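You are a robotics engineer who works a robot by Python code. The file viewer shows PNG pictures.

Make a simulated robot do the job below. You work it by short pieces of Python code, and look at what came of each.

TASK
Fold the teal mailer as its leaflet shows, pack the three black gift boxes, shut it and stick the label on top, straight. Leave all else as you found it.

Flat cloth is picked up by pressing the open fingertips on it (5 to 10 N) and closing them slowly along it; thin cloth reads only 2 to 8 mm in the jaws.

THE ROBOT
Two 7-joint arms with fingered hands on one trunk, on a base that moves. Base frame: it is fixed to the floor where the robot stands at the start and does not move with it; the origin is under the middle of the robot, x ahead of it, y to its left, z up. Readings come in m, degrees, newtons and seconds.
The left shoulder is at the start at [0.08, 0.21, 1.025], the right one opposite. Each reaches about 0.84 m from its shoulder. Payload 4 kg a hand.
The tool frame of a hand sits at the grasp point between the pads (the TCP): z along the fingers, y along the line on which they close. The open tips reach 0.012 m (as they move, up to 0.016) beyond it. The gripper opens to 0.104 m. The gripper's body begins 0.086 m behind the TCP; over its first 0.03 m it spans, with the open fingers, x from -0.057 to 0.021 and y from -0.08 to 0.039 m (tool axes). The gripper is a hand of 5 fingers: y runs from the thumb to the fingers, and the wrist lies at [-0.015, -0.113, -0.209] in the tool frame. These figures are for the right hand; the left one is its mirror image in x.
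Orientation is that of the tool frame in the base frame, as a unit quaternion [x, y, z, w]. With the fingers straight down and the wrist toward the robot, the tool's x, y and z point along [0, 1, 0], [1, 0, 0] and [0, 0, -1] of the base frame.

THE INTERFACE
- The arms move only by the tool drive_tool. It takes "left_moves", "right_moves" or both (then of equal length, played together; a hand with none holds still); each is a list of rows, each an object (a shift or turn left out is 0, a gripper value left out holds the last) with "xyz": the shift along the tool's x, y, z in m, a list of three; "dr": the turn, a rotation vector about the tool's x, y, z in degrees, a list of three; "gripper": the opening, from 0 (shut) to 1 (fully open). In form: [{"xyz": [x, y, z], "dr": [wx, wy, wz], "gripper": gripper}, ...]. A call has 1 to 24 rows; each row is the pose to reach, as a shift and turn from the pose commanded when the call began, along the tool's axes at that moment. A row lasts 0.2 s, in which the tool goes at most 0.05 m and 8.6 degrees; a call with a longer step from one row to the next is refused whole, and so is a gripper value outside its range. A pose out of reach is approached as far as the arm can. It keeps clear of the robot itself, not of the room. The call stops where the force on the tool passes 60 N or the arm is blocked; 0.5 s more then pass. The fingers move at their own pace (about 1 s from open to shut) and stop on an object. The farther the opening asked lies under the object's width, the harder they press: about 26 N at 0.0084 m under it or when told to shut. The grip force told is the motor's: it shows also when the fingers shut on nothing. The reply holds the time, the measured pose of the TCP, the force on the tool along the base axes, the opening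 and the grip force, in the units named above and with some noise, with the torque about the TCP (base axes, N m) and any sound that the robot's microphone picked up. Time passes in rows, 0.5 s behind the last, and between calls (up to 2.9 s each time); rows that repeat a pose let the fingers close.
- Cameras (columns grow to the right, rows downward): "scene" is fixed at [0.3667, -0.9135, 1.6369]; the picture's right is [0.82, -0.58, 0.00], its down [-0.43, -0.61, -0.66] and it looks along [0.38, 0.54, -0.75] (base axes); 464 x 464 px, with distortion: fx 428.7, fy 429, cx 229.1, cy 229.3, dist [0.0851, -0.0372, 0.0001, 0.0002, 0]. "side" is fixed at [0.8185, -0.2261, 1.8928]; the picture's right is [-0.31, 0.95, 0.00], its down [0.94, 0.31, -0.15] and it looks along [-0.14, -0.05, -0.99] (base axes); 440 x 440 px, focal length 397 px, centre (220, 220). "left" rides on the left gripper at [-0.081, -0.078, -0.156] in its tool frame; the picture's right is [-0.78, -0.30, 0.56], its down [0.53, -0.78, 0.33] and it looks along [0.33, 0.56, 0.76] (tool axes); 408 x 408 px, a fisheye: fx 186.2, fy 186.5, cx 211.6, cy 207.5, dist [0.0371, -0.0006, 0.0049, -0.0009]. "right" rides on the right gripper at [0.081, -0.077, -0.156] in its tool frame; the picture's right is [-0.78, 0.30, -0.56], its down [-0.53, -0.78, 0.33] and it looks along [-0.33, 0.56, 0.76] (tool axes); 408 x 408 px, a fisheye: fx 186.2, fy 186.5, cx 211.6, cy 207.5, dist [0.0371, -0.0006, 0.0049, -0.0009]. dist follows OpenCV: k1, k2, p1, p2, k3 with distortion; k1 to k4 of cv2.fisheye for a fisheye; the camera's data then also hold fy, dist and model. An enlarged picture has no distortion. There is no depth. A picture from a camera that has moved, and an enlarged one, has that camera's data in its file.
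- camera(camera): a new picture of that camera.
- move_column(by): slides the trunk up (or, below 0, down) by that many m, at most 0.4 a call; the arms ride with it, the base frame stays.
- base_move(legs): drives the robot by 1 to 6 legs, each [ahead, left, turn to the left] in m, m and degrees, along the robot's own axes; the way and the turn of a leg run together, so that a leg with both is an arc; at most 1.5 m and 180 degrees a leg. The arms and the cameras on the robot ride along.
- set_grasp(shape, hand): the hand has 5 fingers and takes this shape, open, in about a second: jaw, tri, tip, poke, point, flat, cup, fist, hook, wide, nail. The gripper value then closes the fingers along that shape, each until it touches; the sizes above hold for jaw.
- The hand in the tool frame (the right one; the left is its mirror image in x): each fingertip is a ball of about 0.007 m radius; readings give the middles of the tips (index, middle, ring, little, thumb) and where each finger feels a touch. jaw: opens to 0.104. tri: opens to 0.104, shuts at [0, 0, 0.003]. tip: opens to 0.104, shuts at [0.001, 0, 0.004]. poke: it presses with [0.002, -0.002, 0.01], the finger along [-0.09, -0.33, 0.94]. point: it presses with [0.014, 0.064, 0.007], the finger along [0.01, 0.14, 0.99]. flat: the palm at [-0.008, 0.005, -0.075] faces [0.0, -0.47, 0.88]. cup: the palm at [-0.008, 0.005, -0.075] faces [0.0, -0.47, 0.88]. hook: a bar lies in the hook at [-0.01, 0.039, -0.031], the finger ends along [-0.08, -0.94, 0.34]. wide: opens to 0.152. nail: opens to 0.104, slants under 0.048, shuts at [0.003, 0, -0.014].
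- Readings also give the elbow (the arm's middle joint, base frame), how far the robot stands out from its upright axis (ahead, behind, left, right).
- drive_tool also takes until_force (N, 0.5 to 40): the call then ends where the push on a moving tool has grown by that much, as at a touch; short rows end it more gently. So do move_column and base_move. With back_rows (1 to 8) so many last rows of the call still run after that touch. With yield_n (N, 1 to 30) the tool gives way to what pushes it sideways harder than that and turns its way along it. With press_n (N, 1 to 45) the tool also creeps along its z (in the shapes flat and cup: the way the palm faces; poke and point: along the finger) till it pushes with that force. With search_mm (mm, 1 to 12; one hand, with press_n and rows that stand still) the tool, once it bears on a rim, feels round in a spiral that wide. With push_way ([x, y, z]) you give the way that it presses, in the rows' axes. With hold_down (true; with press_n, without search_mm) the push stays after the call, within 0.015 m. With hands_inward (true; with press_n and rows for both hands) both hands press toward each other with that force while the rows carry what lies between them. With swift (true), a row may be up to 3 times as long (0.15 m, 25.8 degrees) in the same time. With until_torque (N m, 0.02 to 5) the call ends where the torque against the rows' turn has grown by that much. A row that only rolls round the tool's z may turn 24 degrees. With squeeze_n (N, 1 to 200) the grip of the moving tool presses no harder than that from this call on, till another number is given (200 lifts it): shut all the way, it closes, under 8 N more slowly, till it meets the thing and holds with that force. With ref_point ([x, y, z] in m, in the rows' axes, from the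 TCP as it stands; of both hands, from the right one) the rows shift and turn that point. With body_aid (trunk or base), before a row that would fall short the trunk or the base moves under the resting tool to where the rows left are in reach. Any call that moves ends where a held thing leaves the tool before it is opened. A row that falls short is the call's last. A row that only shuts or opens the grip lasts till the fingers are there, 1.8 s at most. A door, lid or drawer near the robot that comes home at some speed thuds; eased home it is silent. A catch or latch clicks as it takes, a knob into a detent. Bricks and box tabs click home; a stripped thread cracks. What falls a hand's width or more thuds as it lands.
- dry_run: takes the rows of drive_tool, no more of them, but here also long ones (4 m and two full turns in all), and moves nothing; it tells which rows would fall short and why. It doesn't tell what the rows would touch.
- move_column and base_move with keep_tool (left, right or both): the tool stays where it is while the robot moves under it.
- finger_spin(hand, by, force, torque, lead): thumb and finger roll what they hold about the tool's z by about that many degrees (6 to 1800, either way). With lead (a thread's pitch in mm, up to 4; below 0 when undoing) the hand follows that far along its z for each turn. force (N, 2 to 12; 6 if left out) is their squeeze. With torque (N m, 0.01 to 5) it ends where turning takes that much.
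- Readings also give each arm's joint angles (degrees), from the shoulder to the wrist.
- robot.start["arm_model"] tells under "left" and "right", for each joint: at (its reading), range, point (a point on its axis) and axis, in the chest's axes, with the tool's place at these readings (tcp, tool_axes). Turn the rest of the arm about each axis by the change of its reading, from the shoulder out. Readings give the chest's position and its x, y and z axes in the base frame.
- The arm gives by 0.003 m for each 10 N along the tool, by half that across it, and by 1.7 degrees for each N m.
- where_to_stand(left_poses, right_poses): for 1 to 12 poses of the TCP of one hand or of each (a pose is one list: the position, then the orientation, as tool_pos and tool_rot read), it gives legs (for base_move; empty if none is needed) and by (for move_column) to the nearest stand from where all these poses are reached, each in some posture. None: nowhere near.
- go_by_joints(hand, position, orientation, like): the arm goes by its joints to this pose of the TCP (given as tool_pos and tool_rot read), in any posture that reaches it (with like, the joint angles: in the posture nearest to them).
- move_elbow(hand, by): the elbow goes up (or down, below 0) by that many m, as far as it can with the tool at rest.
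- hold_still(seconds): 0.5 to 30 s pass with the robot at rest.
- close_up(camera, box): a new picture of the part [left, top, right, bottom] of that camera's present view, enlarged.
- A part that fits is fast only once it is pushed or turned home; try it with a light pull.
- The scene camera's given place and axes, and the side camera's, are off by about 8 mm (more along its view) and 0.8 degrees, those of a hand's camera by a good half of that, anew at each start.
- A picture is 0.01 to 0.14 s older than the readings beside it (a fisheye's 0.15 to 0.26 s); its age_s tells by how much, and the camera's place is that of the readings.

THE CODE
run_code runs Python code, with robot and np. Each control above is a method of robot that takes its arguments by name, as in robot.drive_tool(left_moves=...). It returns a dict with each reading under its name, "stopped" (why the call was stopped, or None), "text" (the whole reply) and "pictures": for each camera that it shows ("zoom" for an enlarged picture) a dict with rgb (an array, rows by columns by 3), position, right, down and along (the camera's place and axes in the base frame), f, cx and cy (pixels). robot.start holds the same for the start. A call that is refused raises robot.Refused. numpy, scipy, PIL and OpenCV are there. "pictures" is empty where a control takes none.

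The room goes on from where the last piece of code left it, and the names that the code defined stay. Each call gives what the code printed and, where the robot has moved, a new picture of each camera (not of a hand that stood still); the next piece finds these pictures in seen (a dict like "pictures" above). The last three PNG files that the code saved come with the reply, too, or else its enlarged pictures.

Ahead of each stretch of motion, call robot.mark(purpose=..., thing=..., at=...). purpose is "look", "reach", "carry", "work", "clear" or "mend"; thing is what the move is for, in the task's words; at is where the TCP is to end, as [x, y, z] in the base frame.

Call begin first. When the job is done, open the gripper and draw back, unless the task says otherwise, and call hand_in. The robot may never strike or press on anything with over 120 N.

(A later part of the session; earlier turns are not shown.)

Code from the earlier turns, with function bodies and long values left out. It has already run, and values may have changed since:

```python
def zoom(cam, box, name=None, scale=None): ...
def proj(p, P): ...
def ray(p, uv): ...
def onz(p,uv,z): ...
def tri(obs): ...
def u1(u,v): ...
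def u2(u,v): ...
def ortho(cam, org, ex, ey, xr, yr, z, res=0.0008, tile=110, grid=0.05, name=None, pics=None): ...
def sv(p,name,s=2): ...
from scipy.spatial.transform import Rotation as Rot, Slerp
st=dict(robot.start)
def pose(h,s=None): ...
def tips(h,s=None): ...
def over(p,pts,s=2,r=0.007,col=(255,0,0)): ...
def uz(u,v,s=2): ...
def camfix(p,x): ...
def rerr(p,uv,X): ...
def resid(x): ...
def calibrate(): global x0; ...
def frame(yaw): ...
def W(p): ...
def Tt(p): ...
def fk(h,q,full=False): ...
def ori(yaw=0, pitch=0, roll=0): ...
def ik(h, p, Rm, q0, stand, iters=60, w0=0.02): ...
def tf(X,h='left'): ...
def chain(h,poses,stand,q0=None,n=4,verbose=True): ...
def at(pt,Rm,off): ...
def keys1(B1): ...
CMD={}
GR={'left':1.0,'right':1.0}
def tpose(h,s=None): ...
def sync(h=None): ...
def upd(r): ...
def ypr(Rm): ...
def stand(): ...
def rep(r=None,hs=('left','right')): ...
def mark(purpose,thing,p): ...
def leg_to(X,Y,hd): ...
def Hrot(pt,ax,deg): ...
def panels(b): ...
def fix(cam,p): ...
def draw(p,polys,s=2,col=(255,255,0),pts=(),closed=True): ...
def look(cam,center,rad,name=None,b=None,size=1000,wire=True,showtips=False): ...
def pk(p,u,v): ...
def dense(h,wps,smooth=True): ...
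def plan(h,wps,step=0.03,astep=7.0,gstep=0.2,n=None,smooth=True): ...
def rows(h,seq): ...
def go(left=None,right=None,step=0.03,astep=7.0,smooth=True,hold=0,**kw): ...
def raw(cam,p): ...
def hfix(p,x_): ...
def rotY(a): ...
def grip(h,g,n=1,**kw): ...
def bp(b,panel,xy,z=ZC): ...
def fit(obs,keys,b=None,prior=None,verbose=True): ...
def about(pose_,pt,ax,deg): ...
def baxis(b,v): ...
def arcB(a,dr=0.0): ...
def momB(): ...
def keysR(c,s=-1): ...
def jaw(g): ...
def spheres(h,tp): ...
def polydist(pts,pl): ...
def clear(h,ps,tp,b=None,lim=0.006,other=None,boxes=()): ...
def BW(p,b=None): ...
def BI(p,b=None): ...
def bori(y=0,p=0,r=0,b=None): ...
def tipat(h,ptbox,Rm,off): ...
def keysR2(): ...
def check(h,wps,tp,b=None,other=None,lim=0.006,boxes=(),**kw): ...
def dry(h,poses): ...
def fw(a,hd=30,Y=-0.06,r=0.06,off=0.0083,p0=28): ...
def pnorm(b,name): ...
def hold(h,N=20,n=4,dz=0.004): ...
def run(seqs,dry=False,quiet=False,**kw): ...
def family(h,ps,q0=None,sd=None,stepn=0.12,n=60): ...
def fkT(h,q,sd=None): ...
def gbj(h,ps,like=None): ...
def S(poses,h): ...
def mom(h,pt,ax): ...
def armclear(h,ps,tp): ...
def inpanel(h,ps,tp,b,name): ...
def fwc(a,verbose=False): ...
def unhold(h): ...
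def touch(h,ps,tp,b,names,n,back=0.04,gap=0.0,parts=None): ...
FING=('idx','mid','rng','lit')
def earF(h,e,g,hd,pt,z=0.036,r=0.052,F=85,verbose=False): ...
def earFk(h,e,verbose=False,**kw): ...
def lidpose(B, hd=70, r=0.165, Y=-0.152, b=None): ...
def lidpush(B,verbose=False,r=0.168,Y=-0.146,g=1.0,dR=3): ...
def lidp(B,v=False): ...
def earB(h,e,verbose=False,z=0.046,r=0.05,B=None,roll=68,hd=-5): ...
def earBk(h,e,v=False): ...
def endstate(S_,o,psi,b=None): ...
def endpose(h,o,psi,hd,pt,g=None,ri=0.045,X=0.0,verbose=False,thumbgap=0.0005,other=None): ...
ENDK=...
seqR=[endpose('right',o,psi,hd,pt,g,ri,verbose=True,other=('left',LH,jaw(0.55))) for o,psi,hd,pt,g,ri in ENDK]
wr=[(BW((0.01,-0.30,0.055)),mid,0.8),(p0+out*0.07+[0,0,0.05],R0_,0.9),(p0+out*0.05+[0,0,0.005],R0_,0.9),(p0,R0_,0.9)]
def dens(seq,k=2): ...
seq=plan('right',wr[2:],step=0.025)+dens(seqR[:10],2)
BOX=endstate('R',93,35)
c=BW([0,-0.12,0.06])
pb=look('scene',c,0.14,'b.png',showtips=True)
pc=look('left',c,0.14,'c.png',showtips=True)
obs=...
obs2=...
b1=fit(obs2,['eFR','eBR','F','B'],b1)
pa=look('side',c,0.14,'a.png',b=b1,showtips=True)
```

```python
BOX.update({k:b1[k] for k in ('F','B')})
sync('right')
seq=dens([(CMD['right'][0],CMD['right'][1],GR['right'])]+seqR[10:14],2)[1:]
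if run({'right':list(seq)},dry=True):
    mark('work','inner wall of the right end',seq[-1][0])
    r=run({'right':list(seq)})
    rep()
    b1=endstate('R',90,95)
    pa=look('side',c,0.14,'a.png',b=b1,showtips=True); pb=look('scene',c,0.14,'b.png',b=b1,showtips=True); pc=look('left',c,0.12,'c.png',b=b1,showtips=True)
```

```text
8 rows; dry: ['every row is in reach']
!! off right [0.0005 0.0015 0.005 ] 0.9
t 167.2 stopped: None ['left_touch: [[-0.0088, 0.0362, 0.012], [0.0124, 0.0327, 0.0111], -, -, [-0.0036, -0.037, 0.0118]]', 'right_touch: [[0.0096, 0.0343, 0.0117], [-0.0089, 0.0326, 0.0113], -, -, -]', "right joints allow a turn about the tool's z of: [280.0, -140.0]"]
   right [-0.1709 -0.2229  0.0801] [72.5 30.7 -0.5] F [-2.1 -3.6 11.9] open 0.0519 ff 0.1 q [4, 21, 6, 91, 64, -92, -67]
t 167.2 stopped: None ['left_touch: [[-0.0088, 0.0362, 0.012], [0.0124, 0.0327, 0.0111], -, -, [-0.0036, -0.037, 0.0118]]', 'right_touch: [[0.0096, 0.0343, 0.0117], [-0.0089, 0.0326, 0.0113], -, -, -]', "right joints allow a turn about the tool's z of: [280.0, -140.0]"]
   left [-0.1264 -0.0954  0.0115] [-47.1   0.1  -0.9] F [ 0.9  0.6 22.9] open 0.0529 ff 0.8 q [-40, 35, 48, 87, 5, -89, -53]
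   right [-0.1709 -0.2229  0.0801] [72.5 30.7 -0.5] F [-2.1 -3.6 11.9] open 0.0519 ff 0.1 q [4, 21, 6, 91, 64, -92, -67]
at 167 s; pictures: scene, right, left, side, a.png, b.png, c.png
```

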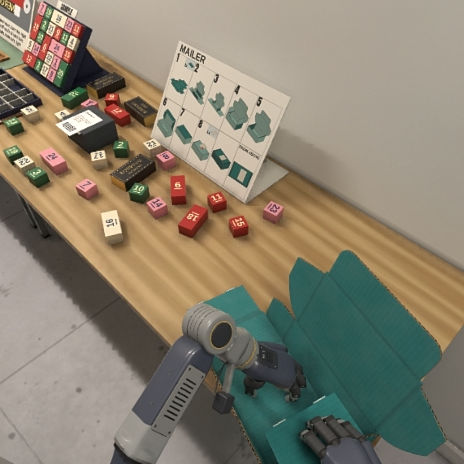

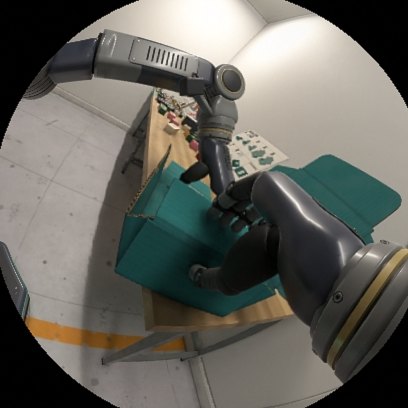

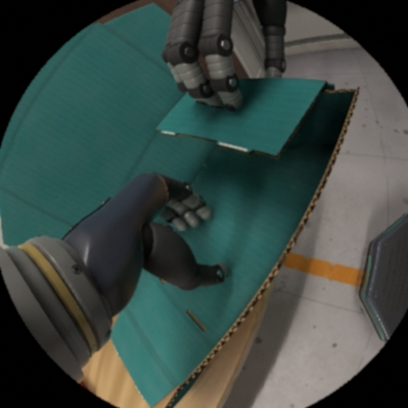

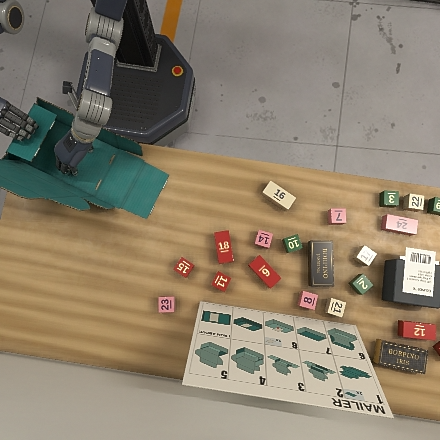

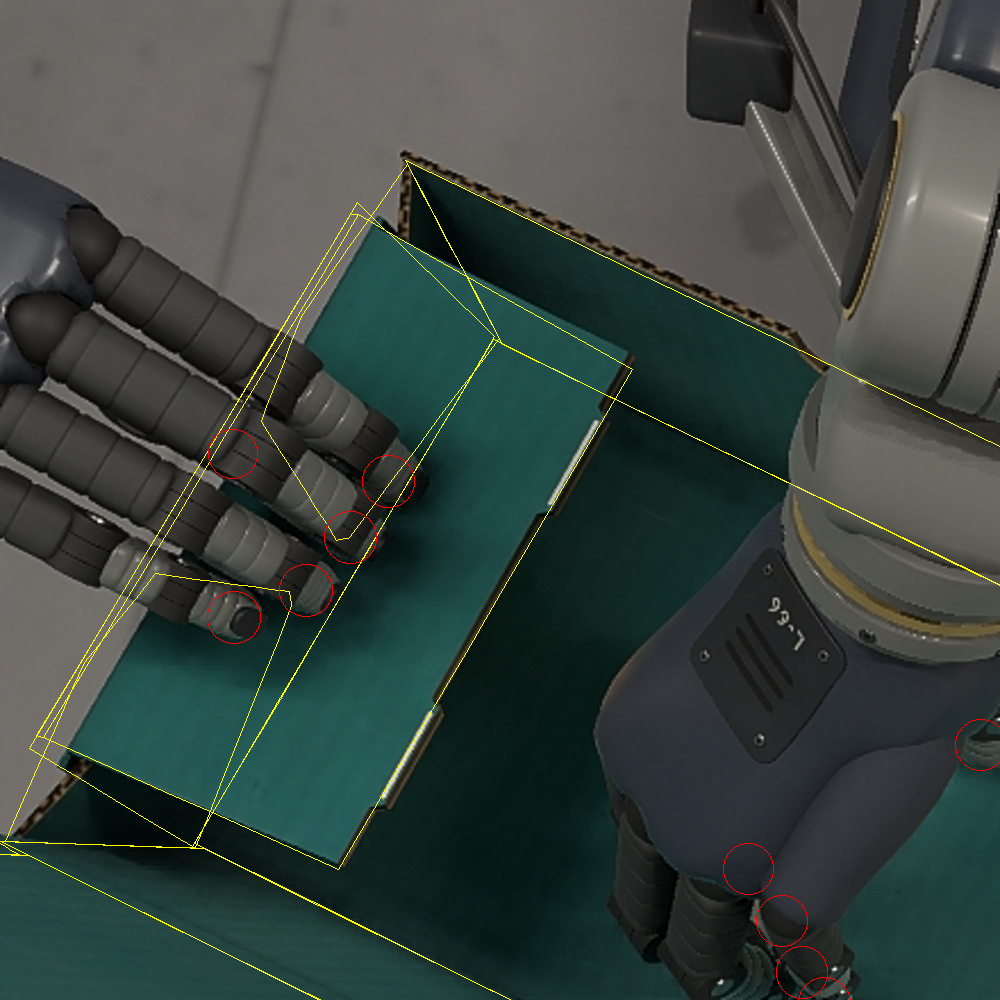

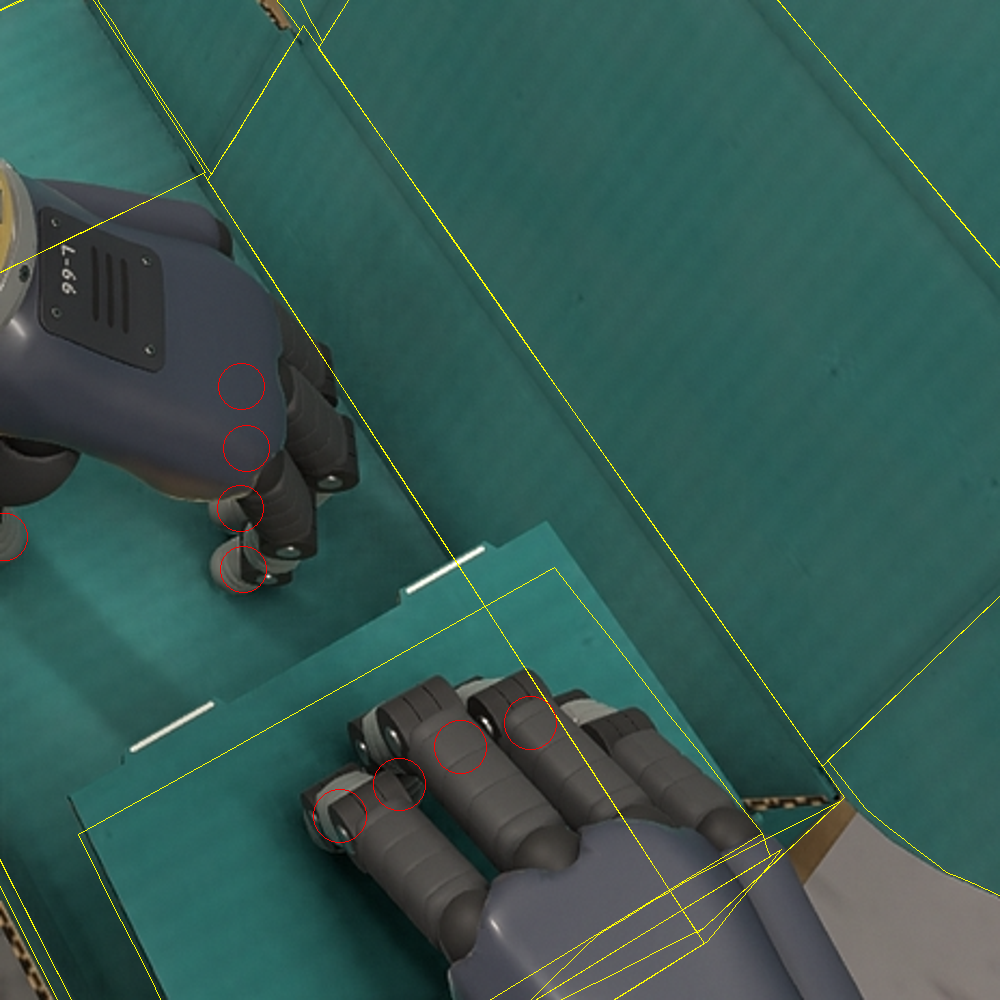

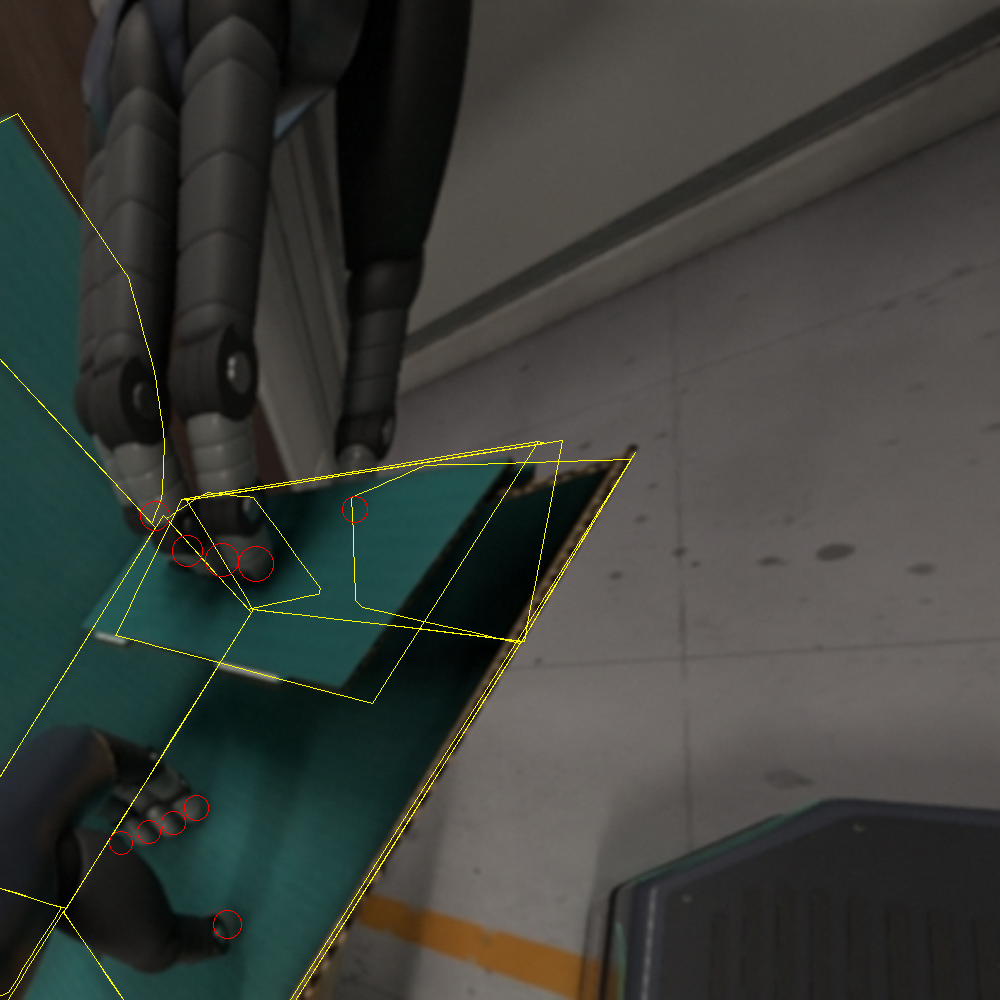

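```python
obs=[(pb,(69,797),'iR',(-0.0705,-0.283)),(pb,(546,522),'iR',(0.0705,-0.283)),(pa,(631,353),'iR',(-0.0705,-0.283)),(pa,(342,865),'iR',(0.0705,-0.283)),(pa,(373,224),'iR',(-0.074,-0.207)),(pa,(68,748),'iR',(0.074,-0.207)),(pc,(347,686),'iR',(-0.0705,-0.283)),(pc,(83,627),'iR',(0.0705,-0.283)),(pc,(507,463),'iR',(-0.074,-0.207))]
b1=fit(obs,['oR','sR','iR','x','y'],dict(BOX,oR=95,sR=40,iR=40))
pa=look('side',c,0.11,'a.png',b=b1,wire=False); pr=look('right',c,0.11,'b.png',b=b1,wire=False); pc=look('left',c,0.09,'c.png',b=b1,wire=False)
```

```text
{'oR': (90.4051, 15.4), 'sR': (29.4375, 20.4), 'iR': (54.4671, 15.4), 'x': (-0.1274, 6.5), 'y': (-0.1222, 20.4)}
res mm [1.9 1.3 0.5 2.  1.5 0.6 1.7 1.4 3.5]
at 167 s; pictures: a.png, b.png, c.png
```

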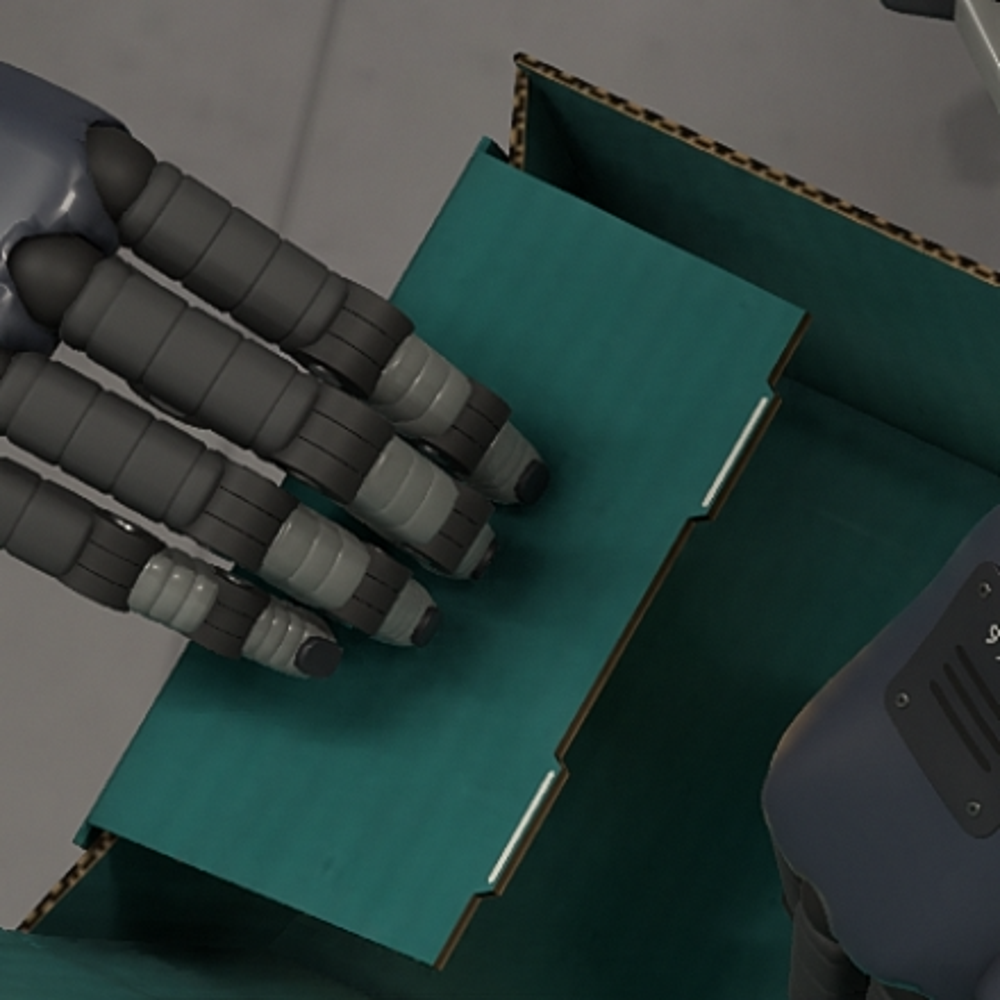

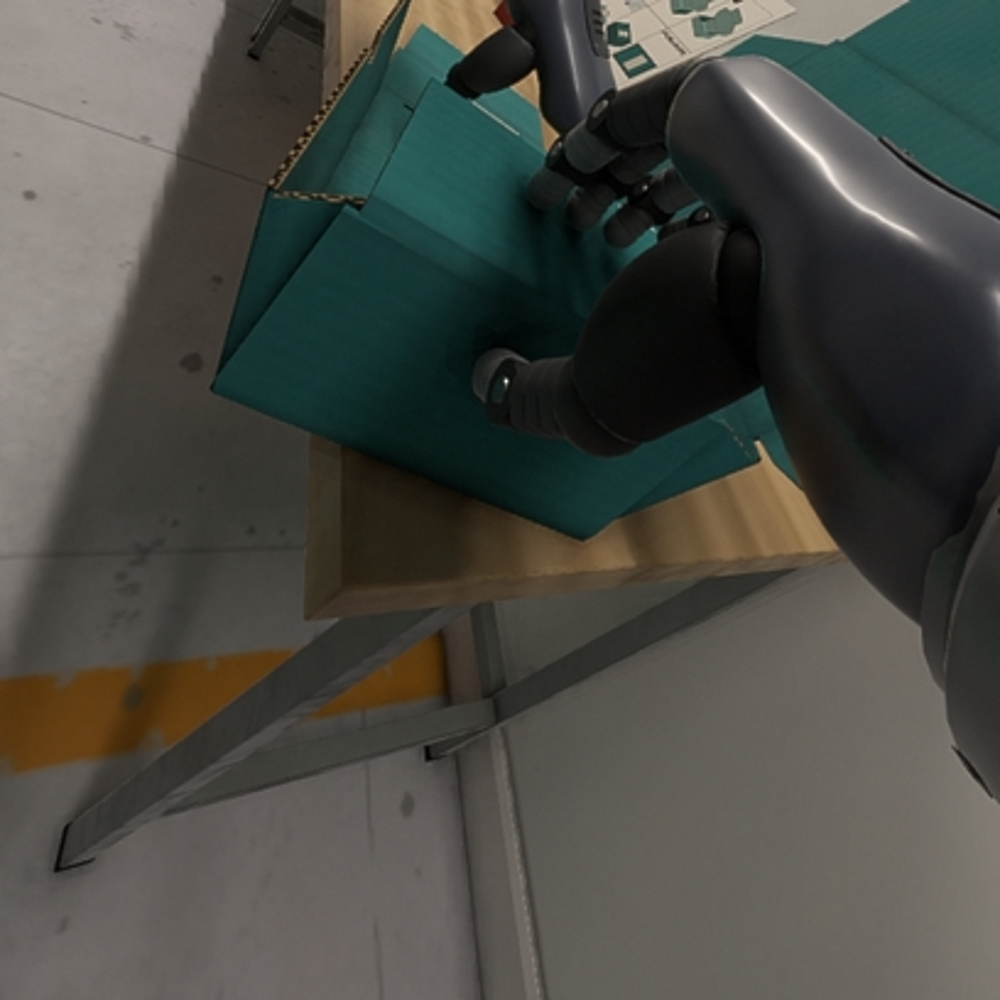

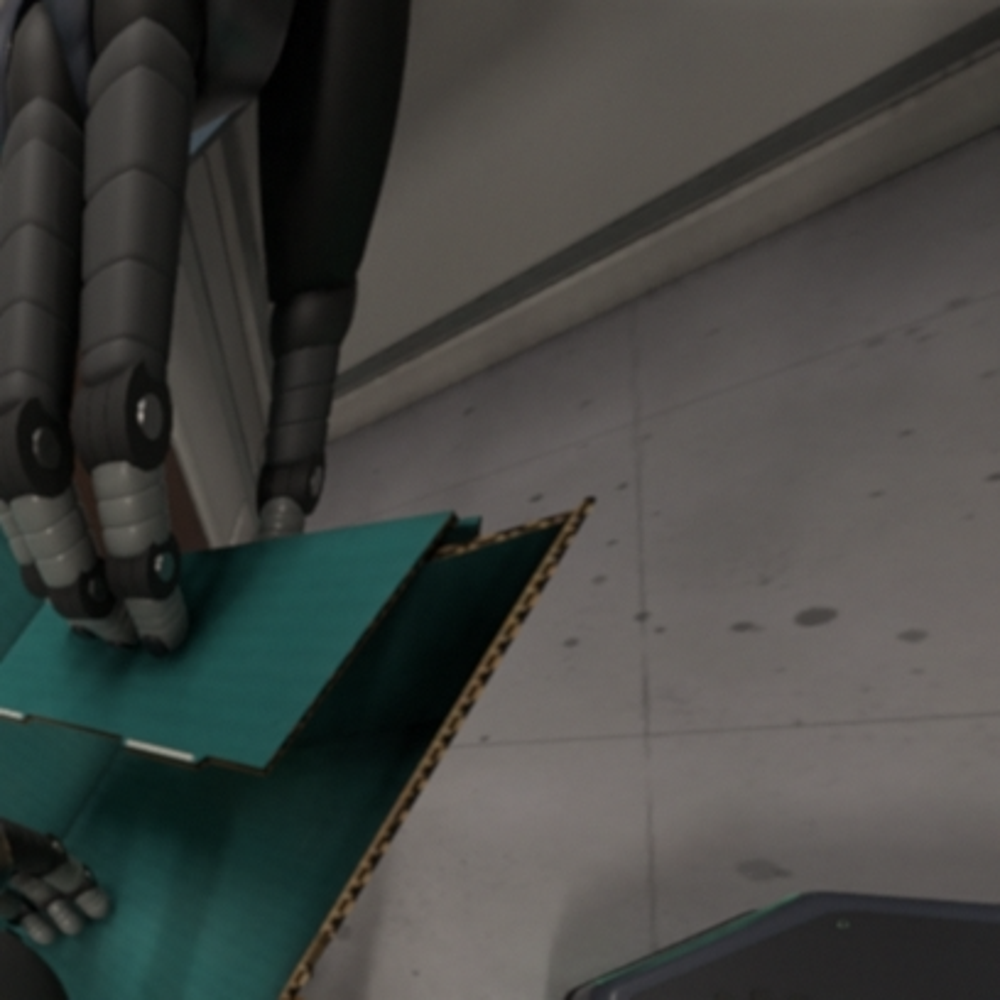

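```python
b1=fit(obs,['oR','iR'],dict(BOX,oR=95,sR=35,iR=40))
print(np.round(inpanel('right',tpose('right'),np.array(st['right_fingertips']),b1,'iR'),4))
s1=[endpose('right',90,70,90,34,0.54,0.043,verbose=True),endpose('right',86,60,90,36,0.56,0.043,verbose=True)]
for p in s1: print(np.round(BI(p[0]),4))
print(np.round(BI(tpose('right')[0]),4),np.round(BI(CMD['right'][0]),4))
```

```text
{'oR': (95.1715, 0.3), 'iR': (43.5172, 0.9)}
res mm [1.6 1.3 0.3 2.2 1.8 0.3 1.6 1.7 3.9]
[[-0.0168 -0.2488 -0.0048]
 [-0.0004 -0.2481 -0.0054]
 [ 0.0162 -0.2483 -0.0095]
 [ 0.0306 -0.2444 -0.0207]
 [-0.0108 -0.1874  0.0217]]
90 70 g 0.54 ('midT', 'iR', 0) ri [0.043 0.043 0.043] thumb [-0.011 -0.141  0.069] {'idxT:iR': 1, 'midT:iR': 0}
86 60 g 0.56 ('midT', 'iR', 0) ri [0.043 0.043 0.044] thumb [-0.011 -0.155  0.074] {'idxT:iR': 1, 'midT:iR': 1}
[-0.011  -0.113   0.0908]
[-0.011  -0.1262  0.0978]
[-0.0109 -0.1015  0.0801] [-0.011  -0.1031  0.0751]
at 167 s; pictures: none, as the robot has not moved
```

```python
s1=[endpose('right',92,66,90,33,0.53,0.041),endpose('right',86,60,90,35,0.55,0.041)]
seq=dens([(CMD['right'][0],CMD['right'][1],GR['right'])]+s1,2)[1:]
if run({'right':list(seq)},dry=True):
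    mark('mend','ears of the right end',seq[-1][0])
    r=run({'right':list(seq)})
    b1=endstate('R',86,60)
    pa=look('side',c,0.13,'a.png',b=b1,showtips=True); pr=look('right',c,0.11,'b.png',b=b1,wire=False); pc=look('left',c,0.09,'c.png',b=b1)
```

```text
4 rows; dry: ['every row is in reach']
t 169.2 stopped: None ['left_touch: [[-0.0083, 0.0358, 0.0124], [0.0122, 0.0313, 0.0106], -, -, [-0.0045, -0.0368, 0.0106]]', 'right_touch: [-, [-0.0075, 0.0346, 0.0115], -, -, -]', "right joints allow a turn about the tool's z of: [140.0, -140.0]"]
   right [-0.1767 -0.245   0.0972] [72.7 34.8  0. ] F [-0.4 -0.1  1. ] open 0.0569 ff 0.0 q [6, 21, 9, 92, 69, -96, -68]
at 169 s; pictures: scene, right, side, a.png, b.png, c.png
```

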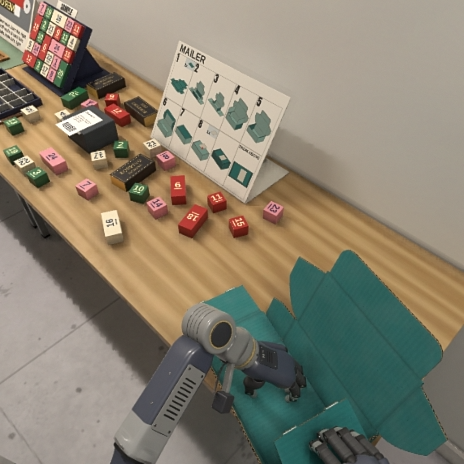

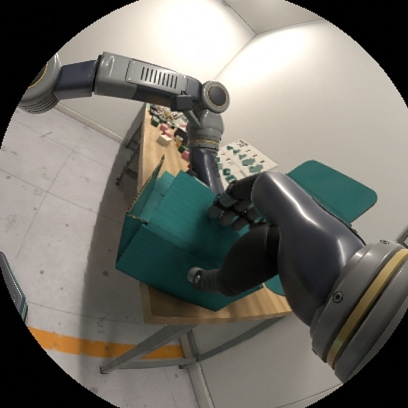

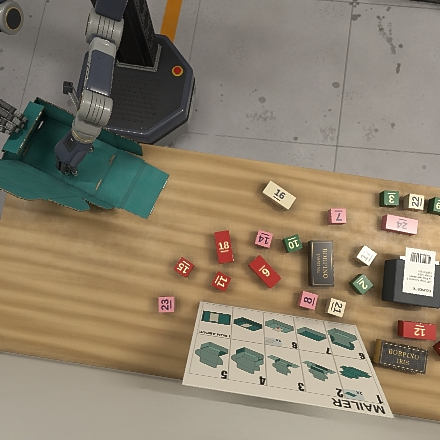

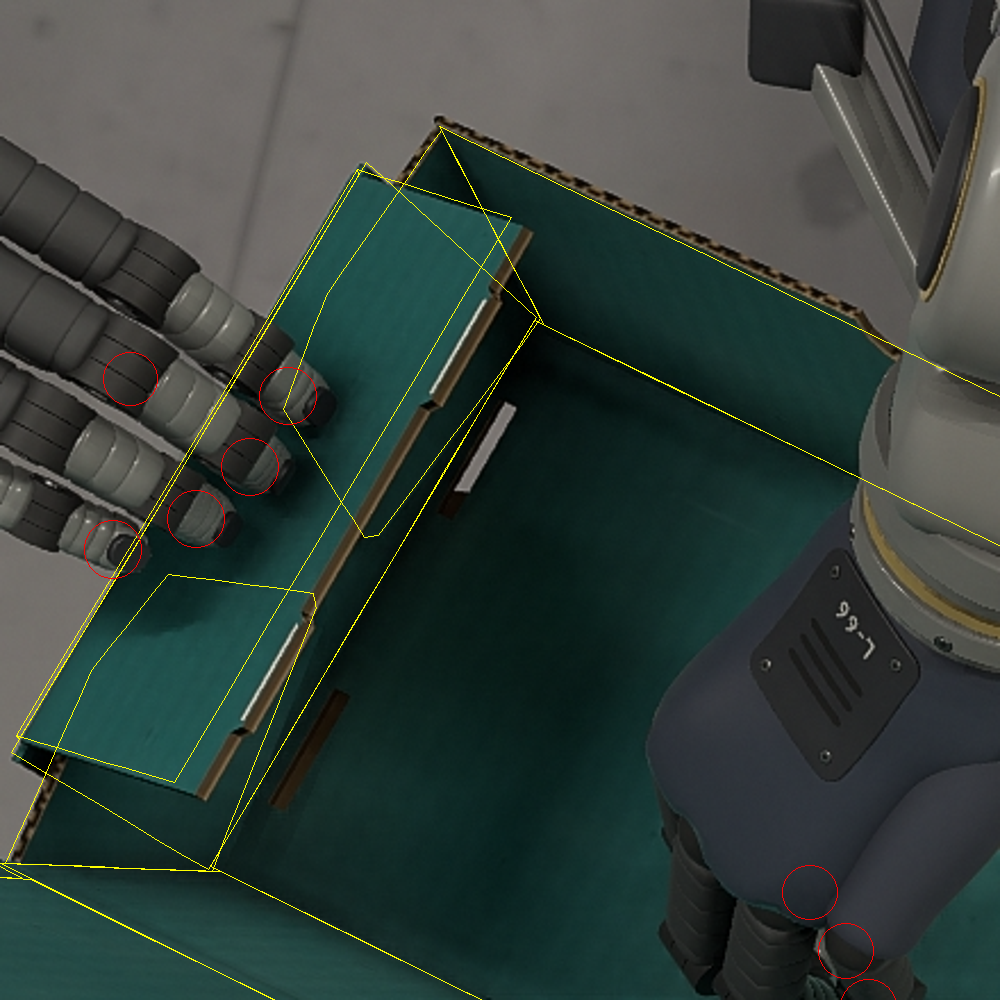

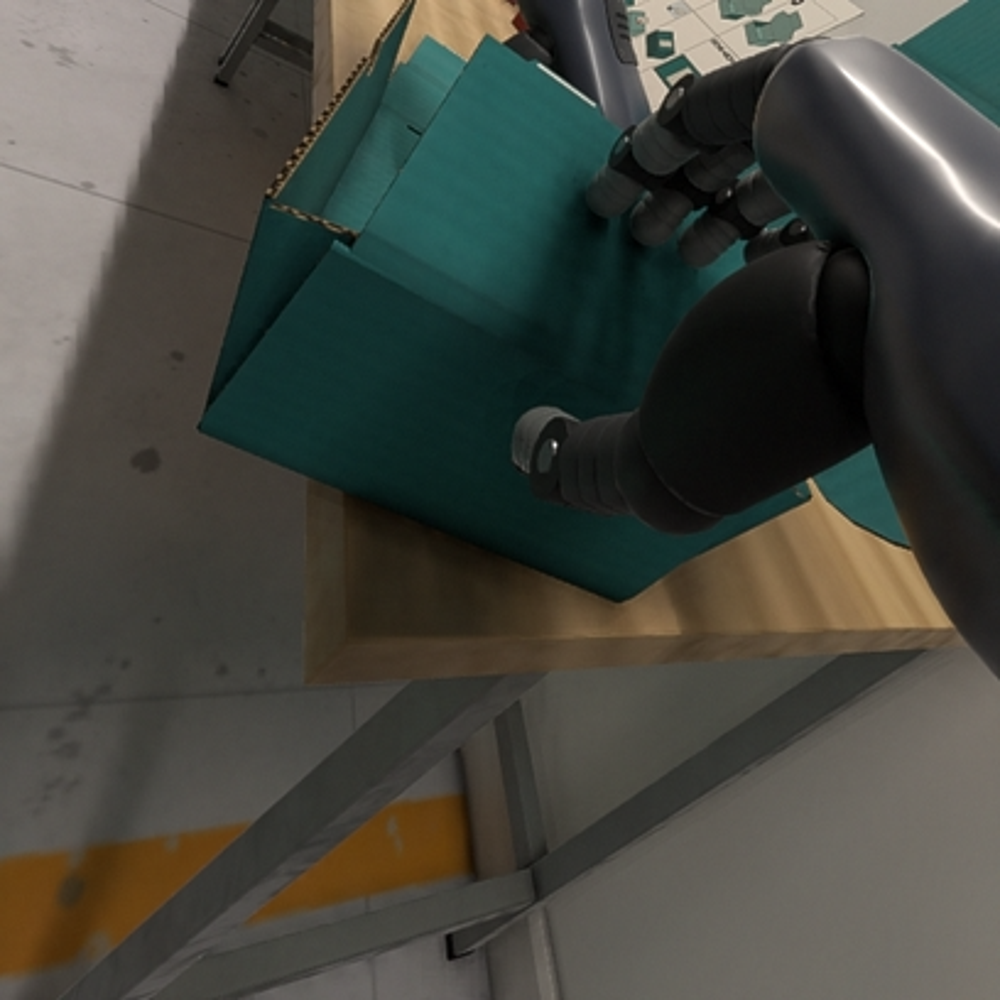

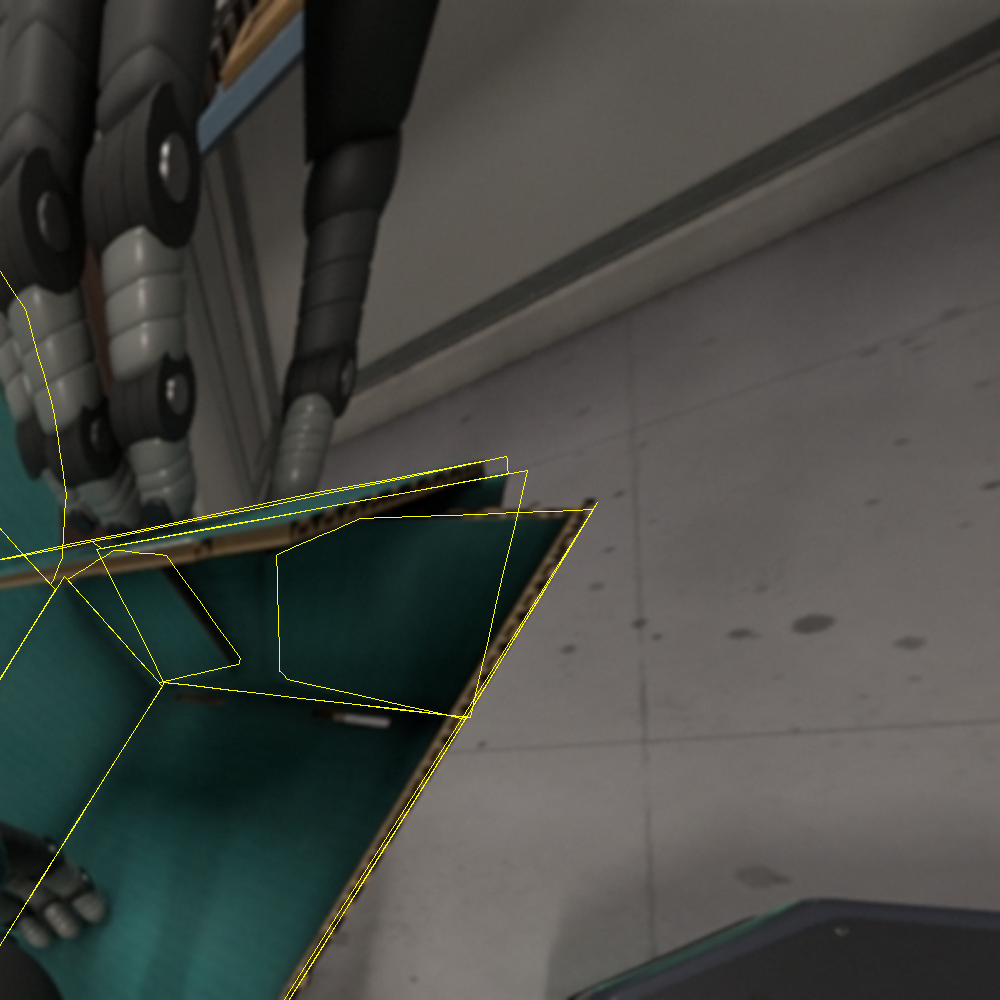

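```python
s1=[endpose('right',88,78,90,33,0.53,0.041,verbose=True),endpose('right',88,95,90,29,None,0.042,verbose=True),endpose('right',89,110,90,24,None,0.043,verbose=True),endpose('right',89,125,90,18,None,0.044,verbose=True)]
seq=dens([(CMD['right'][0],CMD['right'][1],GR['right'])]+s1,2)[1:]
if run({'right':list(seq)},dry=True):
    mark('work','inner wall of the right end',seq[-1][0])
    r=run({'right':list(seq)},until_force=11)
    b1=endstate('R',89,125)
    pa=look('side',c,0.13,'a.png',b=b1,showtips=True); pr=look('right',c,0.11,'b.png',b=b1,wire=False); pc=look('left',c,0.09,'c.png',b=b1)
```

```text
88 78 g 0.53 ('midT', 'iR', 0) ri [0.041 0.041 0.041] thumb [-0.011 -0.144  0.065] {'idxT:iR': 1, 'midT:iR': 0}
88 95 g 0.45 ('midT', 'iR', 0) ri [0.042 0.042 0.041] thumb [-0.011 -0.133  0.061] {'thbT:oR': 1, 'idxT:iR': 1, 'midT:iR': 0}
89 110 g 0.45 ('midT', 'iR', 0) ri [0.043 0.043 0.041] thumb [-0.011 -0.132  0.053] {'thbT:oR': 1, 'idxT:iR': 1, 'midT:iR': 0}
89 125 g 0.41 ('midT', 'iR', 0) ri [0.044 0.044 0.041] thumb [-0.011 -0.132  0.048] {'thbT:oR': 1, 'idxT:iR': 1, 'midT:iR': 0, 'rngT:iR': 4}
8 rows; dry: ['every row is in reach']
t 171.2 stopped: stopped in row 6 (right hand): the force on the tool changed by as much as was asked; the commanded pose now lies on the row's line, as far along as the tool got ['left_touch: [[-0.0089, 0.0356, 0.0122], [0.0119, 0.0326, 0.0108], -, -, [-0.0045, -0.0373, 0.0113]]', 'right_touch: [-, [-0.0088, 0.0293, 0.0116], -, -, -]', "right joints allow a turn about the tool's z of: [140.0, -140.0]", "stopped in row 6 (right hand): the force on the tool changed by as much as was asked; the commanded pose now lies on the row's line, as far along as the tool got"]
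   right [-0.1723 -0.232   0.0826] [72.5 29.  -0.4] F [-0.8 -1.2  4.8] open 0.0463 ff 0.1 q [4, 22, 6, 92, 63, -94, -66]
at 171 s; pictures: scene, right, side, a.png, b.png, c.png
```

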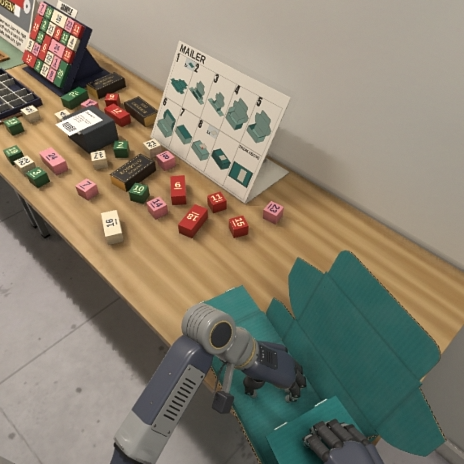

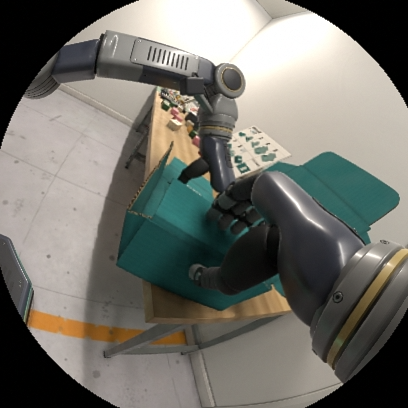

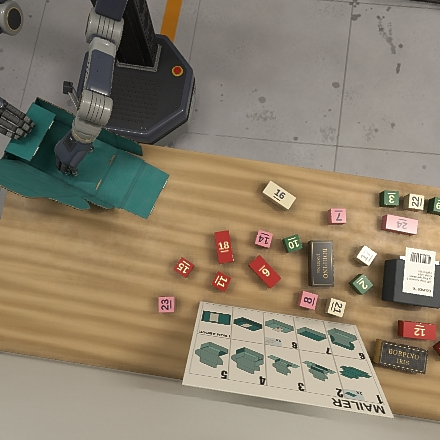

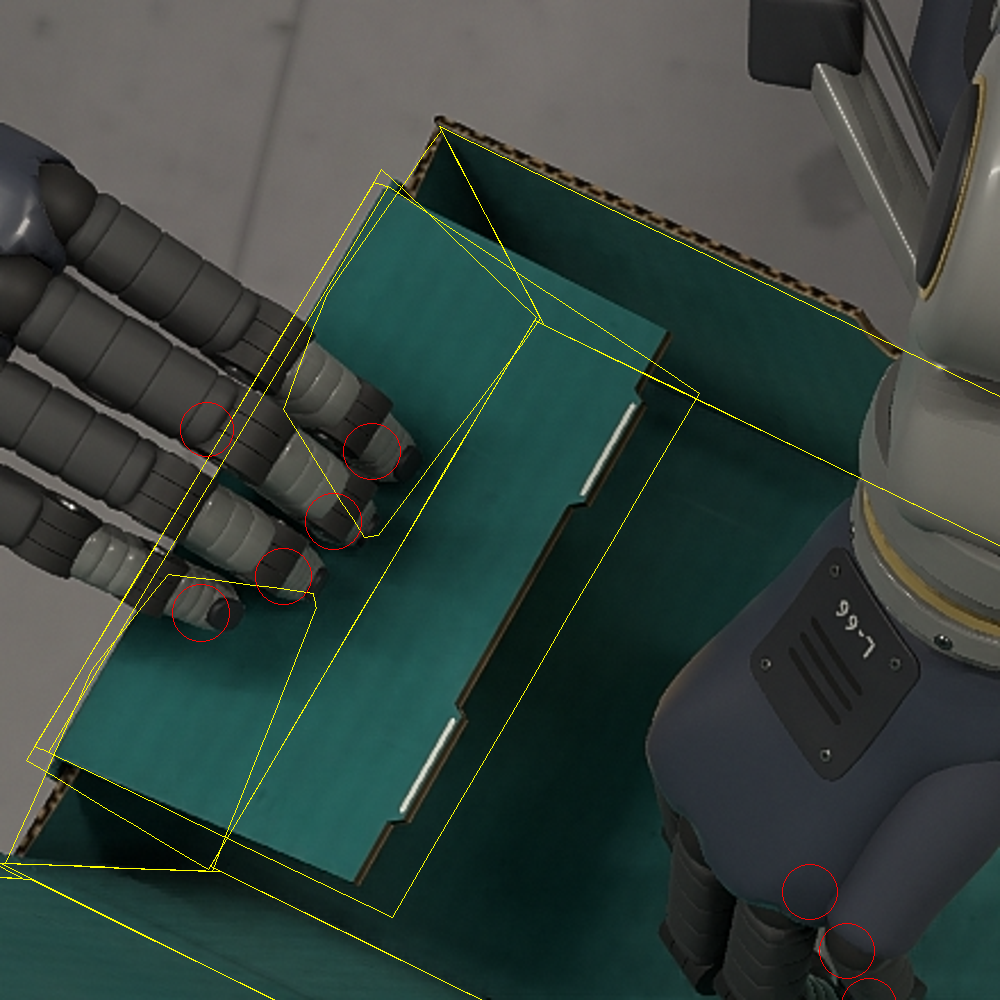

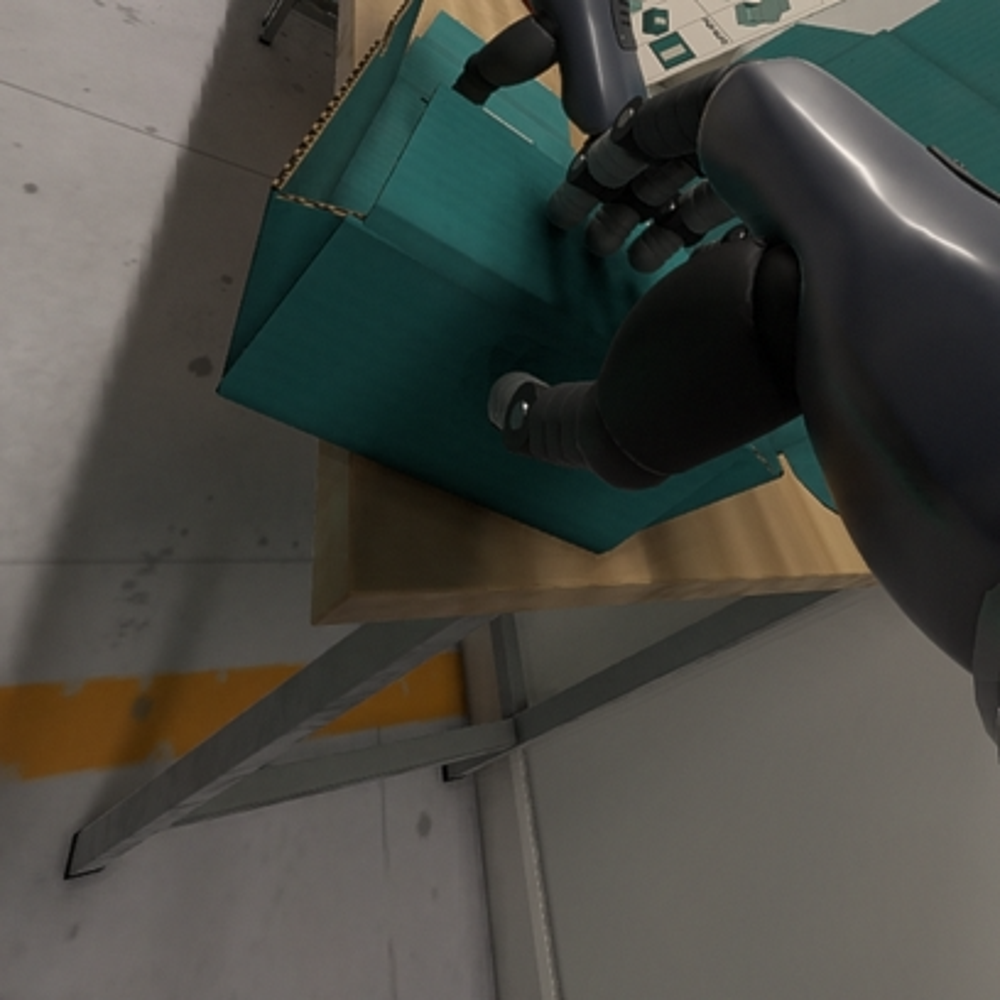

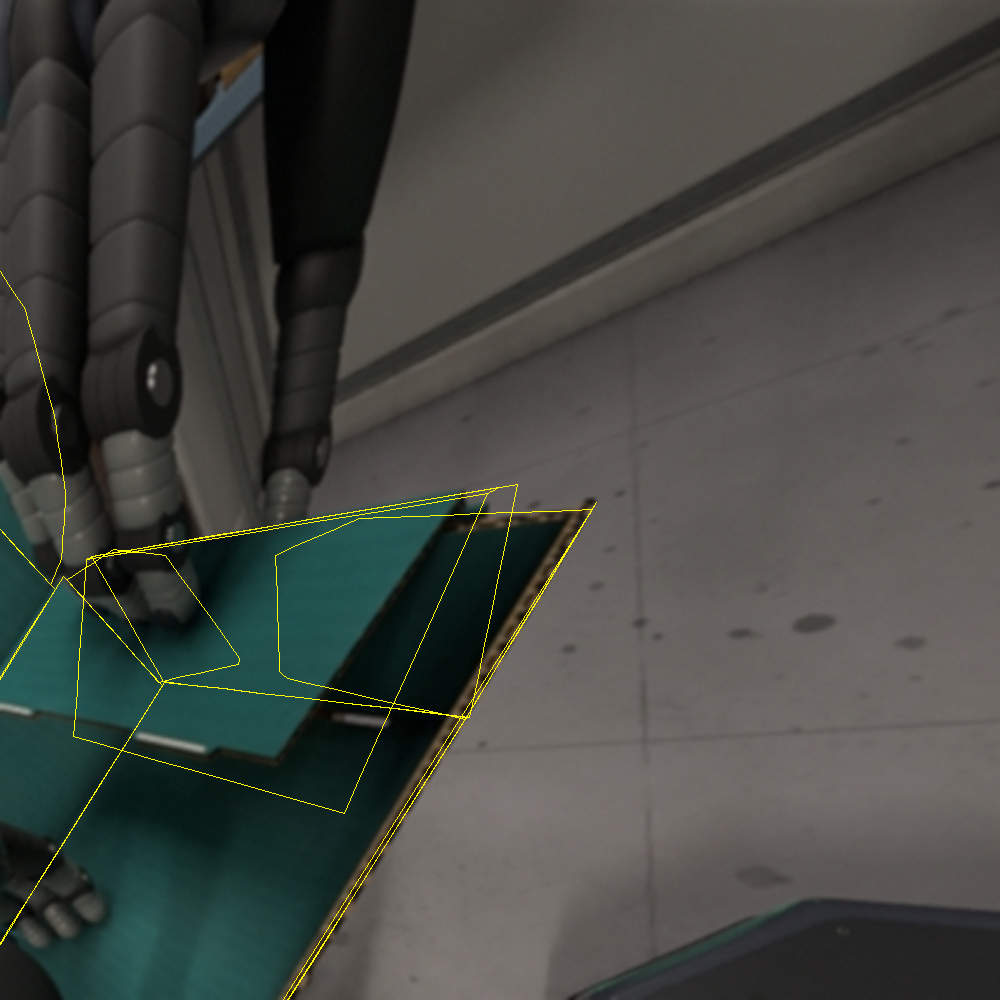

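```python
pb=look('scene',bp(BOX,'tuck',(0.33,0)),0.2,'b.png',b=endstate('R',91,88))
def tuckhook(B,lid,tk,gap=0.0005,g=0.6,Y=0.02,r=0.338,hd=-8,pt=12,verbose=False):
    b=dict(BOX,B=B,lid=lid,tuck=tk); n=pnorm(b,'tuck'); Rm=bori(hd,pt); tp=jaw(g)
    P_=bp(b,'tuck',(r,Y))-n*0.0085
    ps,info=touch('left',(P_-Rm@(tp[1]*[-1,1,1]),Rm),tp,b,['tuck'],n,back=0.012,gap=0.0005,parts=FING)
    ps=(ps[0]-n*(gap-0.0005),Rm)
    if verbose: print(B,info,np.round(BI(ps[0]),3),clear('left',ps,tp,b,lim=0.012,other=('right',tpose('right'),jaw(0.45))))
    return (ps[0],ps[1],g)
h0=tuckhook(72,1,0,gap=0.02,verbose=True,pt=20); h1=tuckhook(72,1,0,verbose=True,pt=18); h2=tuckhook(80,3,1,verbose=True,pt=12); h3=tuckhook(87,5,1,verbose=True,pt=6)
p0,R0_=tpose('left')
wl=[(p0+[0,0,0.05],R0_,0.55),(BW([0.035,0.025,0.2]),bori(-18,10),0.6),(BW([0.10,0.02,0.315]),bori(-8,20),0.6),(BW([0.155,0.02,0.312]),bori(-8,20),0.6),h0,h1,h2,h3]
save=CMD['left']; CMD['left']=(p0,R0_)
check('left',wl[:5],None,b=endstate('R',91,88),other=('right',tpose('right'),jaw(0.45)),lim=0.012)
go(left=wl,dry=True)
_=chain('left',[w[:2] for w in wl],stand())
CMD['left']=save
```

```text
72 ('lit2', 'tuck', -12) [0.154 0.014 0.229] {'idx1:tuck': 0, 'mid1:tuck': 7, 'rng1:tuck': 5, 'lit1:tuck': 1, 'lit2:tuck': 3}
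72 ('lit2', 'tuck', -12) [0.135 0.014 0.236] {'idx1:tuck': -7, 'idx2:tuck': -4, 'idxT:tuck': 9, 'mid1:tuck': 1, 'mid2:tuck': 5, 'rng1:tuck': 0, 'rng2:tuck': 1, 'lit1:tuck': 4, 'lit2:tuck': -8, 'litT:tuck': 5}
80 ('lit2', 'tuck', -9) [0.09  0.014 0.254] {'idx1:tuck': 2, 'idx2:tuck': 4, 'idxT:tuck': 7, 'mid1:tuck': 9, 'mid2:tuck': 9, 'midT:tuck': 9, 'rng1:tuck': 9, 'rng2:tuck': 9, 'rngT:tuck': 9, 'lit1:tuck': 7, 'lit2:tuck': 1, 'litT:tuck': 7}
87 ('idxT', 'tuck', -3) [0.045 0.014 0.263] {'idx1:tuck': 7, 'idx2:tuck': 2, 'idxT:tuck': 1, 'mid2:tuck': 6, 'midT:tuck': 3, 'rng2:tuck': 8, 'rngT:tuck': 6, 'lit1:tuck': 9, 'lit2:tuck': 5, 'litT:tuck': 6}
  15 {'idx1:tuck': 0, 'mid1:tuck': 7, 'rng1:tuck': 5, 'lit1:tuck': 1, 'lit2:tuck': 4}
20 rows; dry: ['every row is in reach']
left [-0.126 -0.095  0.061] q [-38.  39.  45.  91.   2. -97. -51.] err 0.0000 elbow [-0.44 -0.07  0.12] margin 18
left [-0.089 -0.116  0.2  ] q [-39.  56.  41.  95.  -8. -99. -40.] err 0.0000 elbow [-0.4  -0.11  0.18] margin 16
left [-0.028 -0.141  0.315] q [-40.  72.  39.  84. -20. -89. -31.] err 0.0000 elbow [-0.37 -0.14  0.25] margin 26
left [ 0.024 -0.157  0.312] q [-37.  77.  41.  70. -21. -80. -30.] err 0.0000 elbow [-0.35 -0.13  0.28] margin 35
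left [ 0.021 -0.162  0.229] q [-41.  66.  45.  74. -17. -72. -33.] err 0.0000 elbow [-0.38 -0.13  0.22] margin 43
left [ 0.003 -0.157  0.236] q [-42.  67.  46.  77. -20. -77. -33.] err 0.0000 elbow [-0.38 -0.14  0.23] margin 38
left [-0.04  -0.143  0.254] q [-46.  71.  48.  83. -28. -88. -35.] err 0.0000 elbow [-0.39 -0.16  0.25] margin 27
left [-0.082 -0.129  0.263] q [-52.  78.  54.  89. -41. -95. -41.] err 0.0000 elbow [-0.4  -0.19  0.28] margin 20
at 171 s; pictures: scene, side, b.png
```

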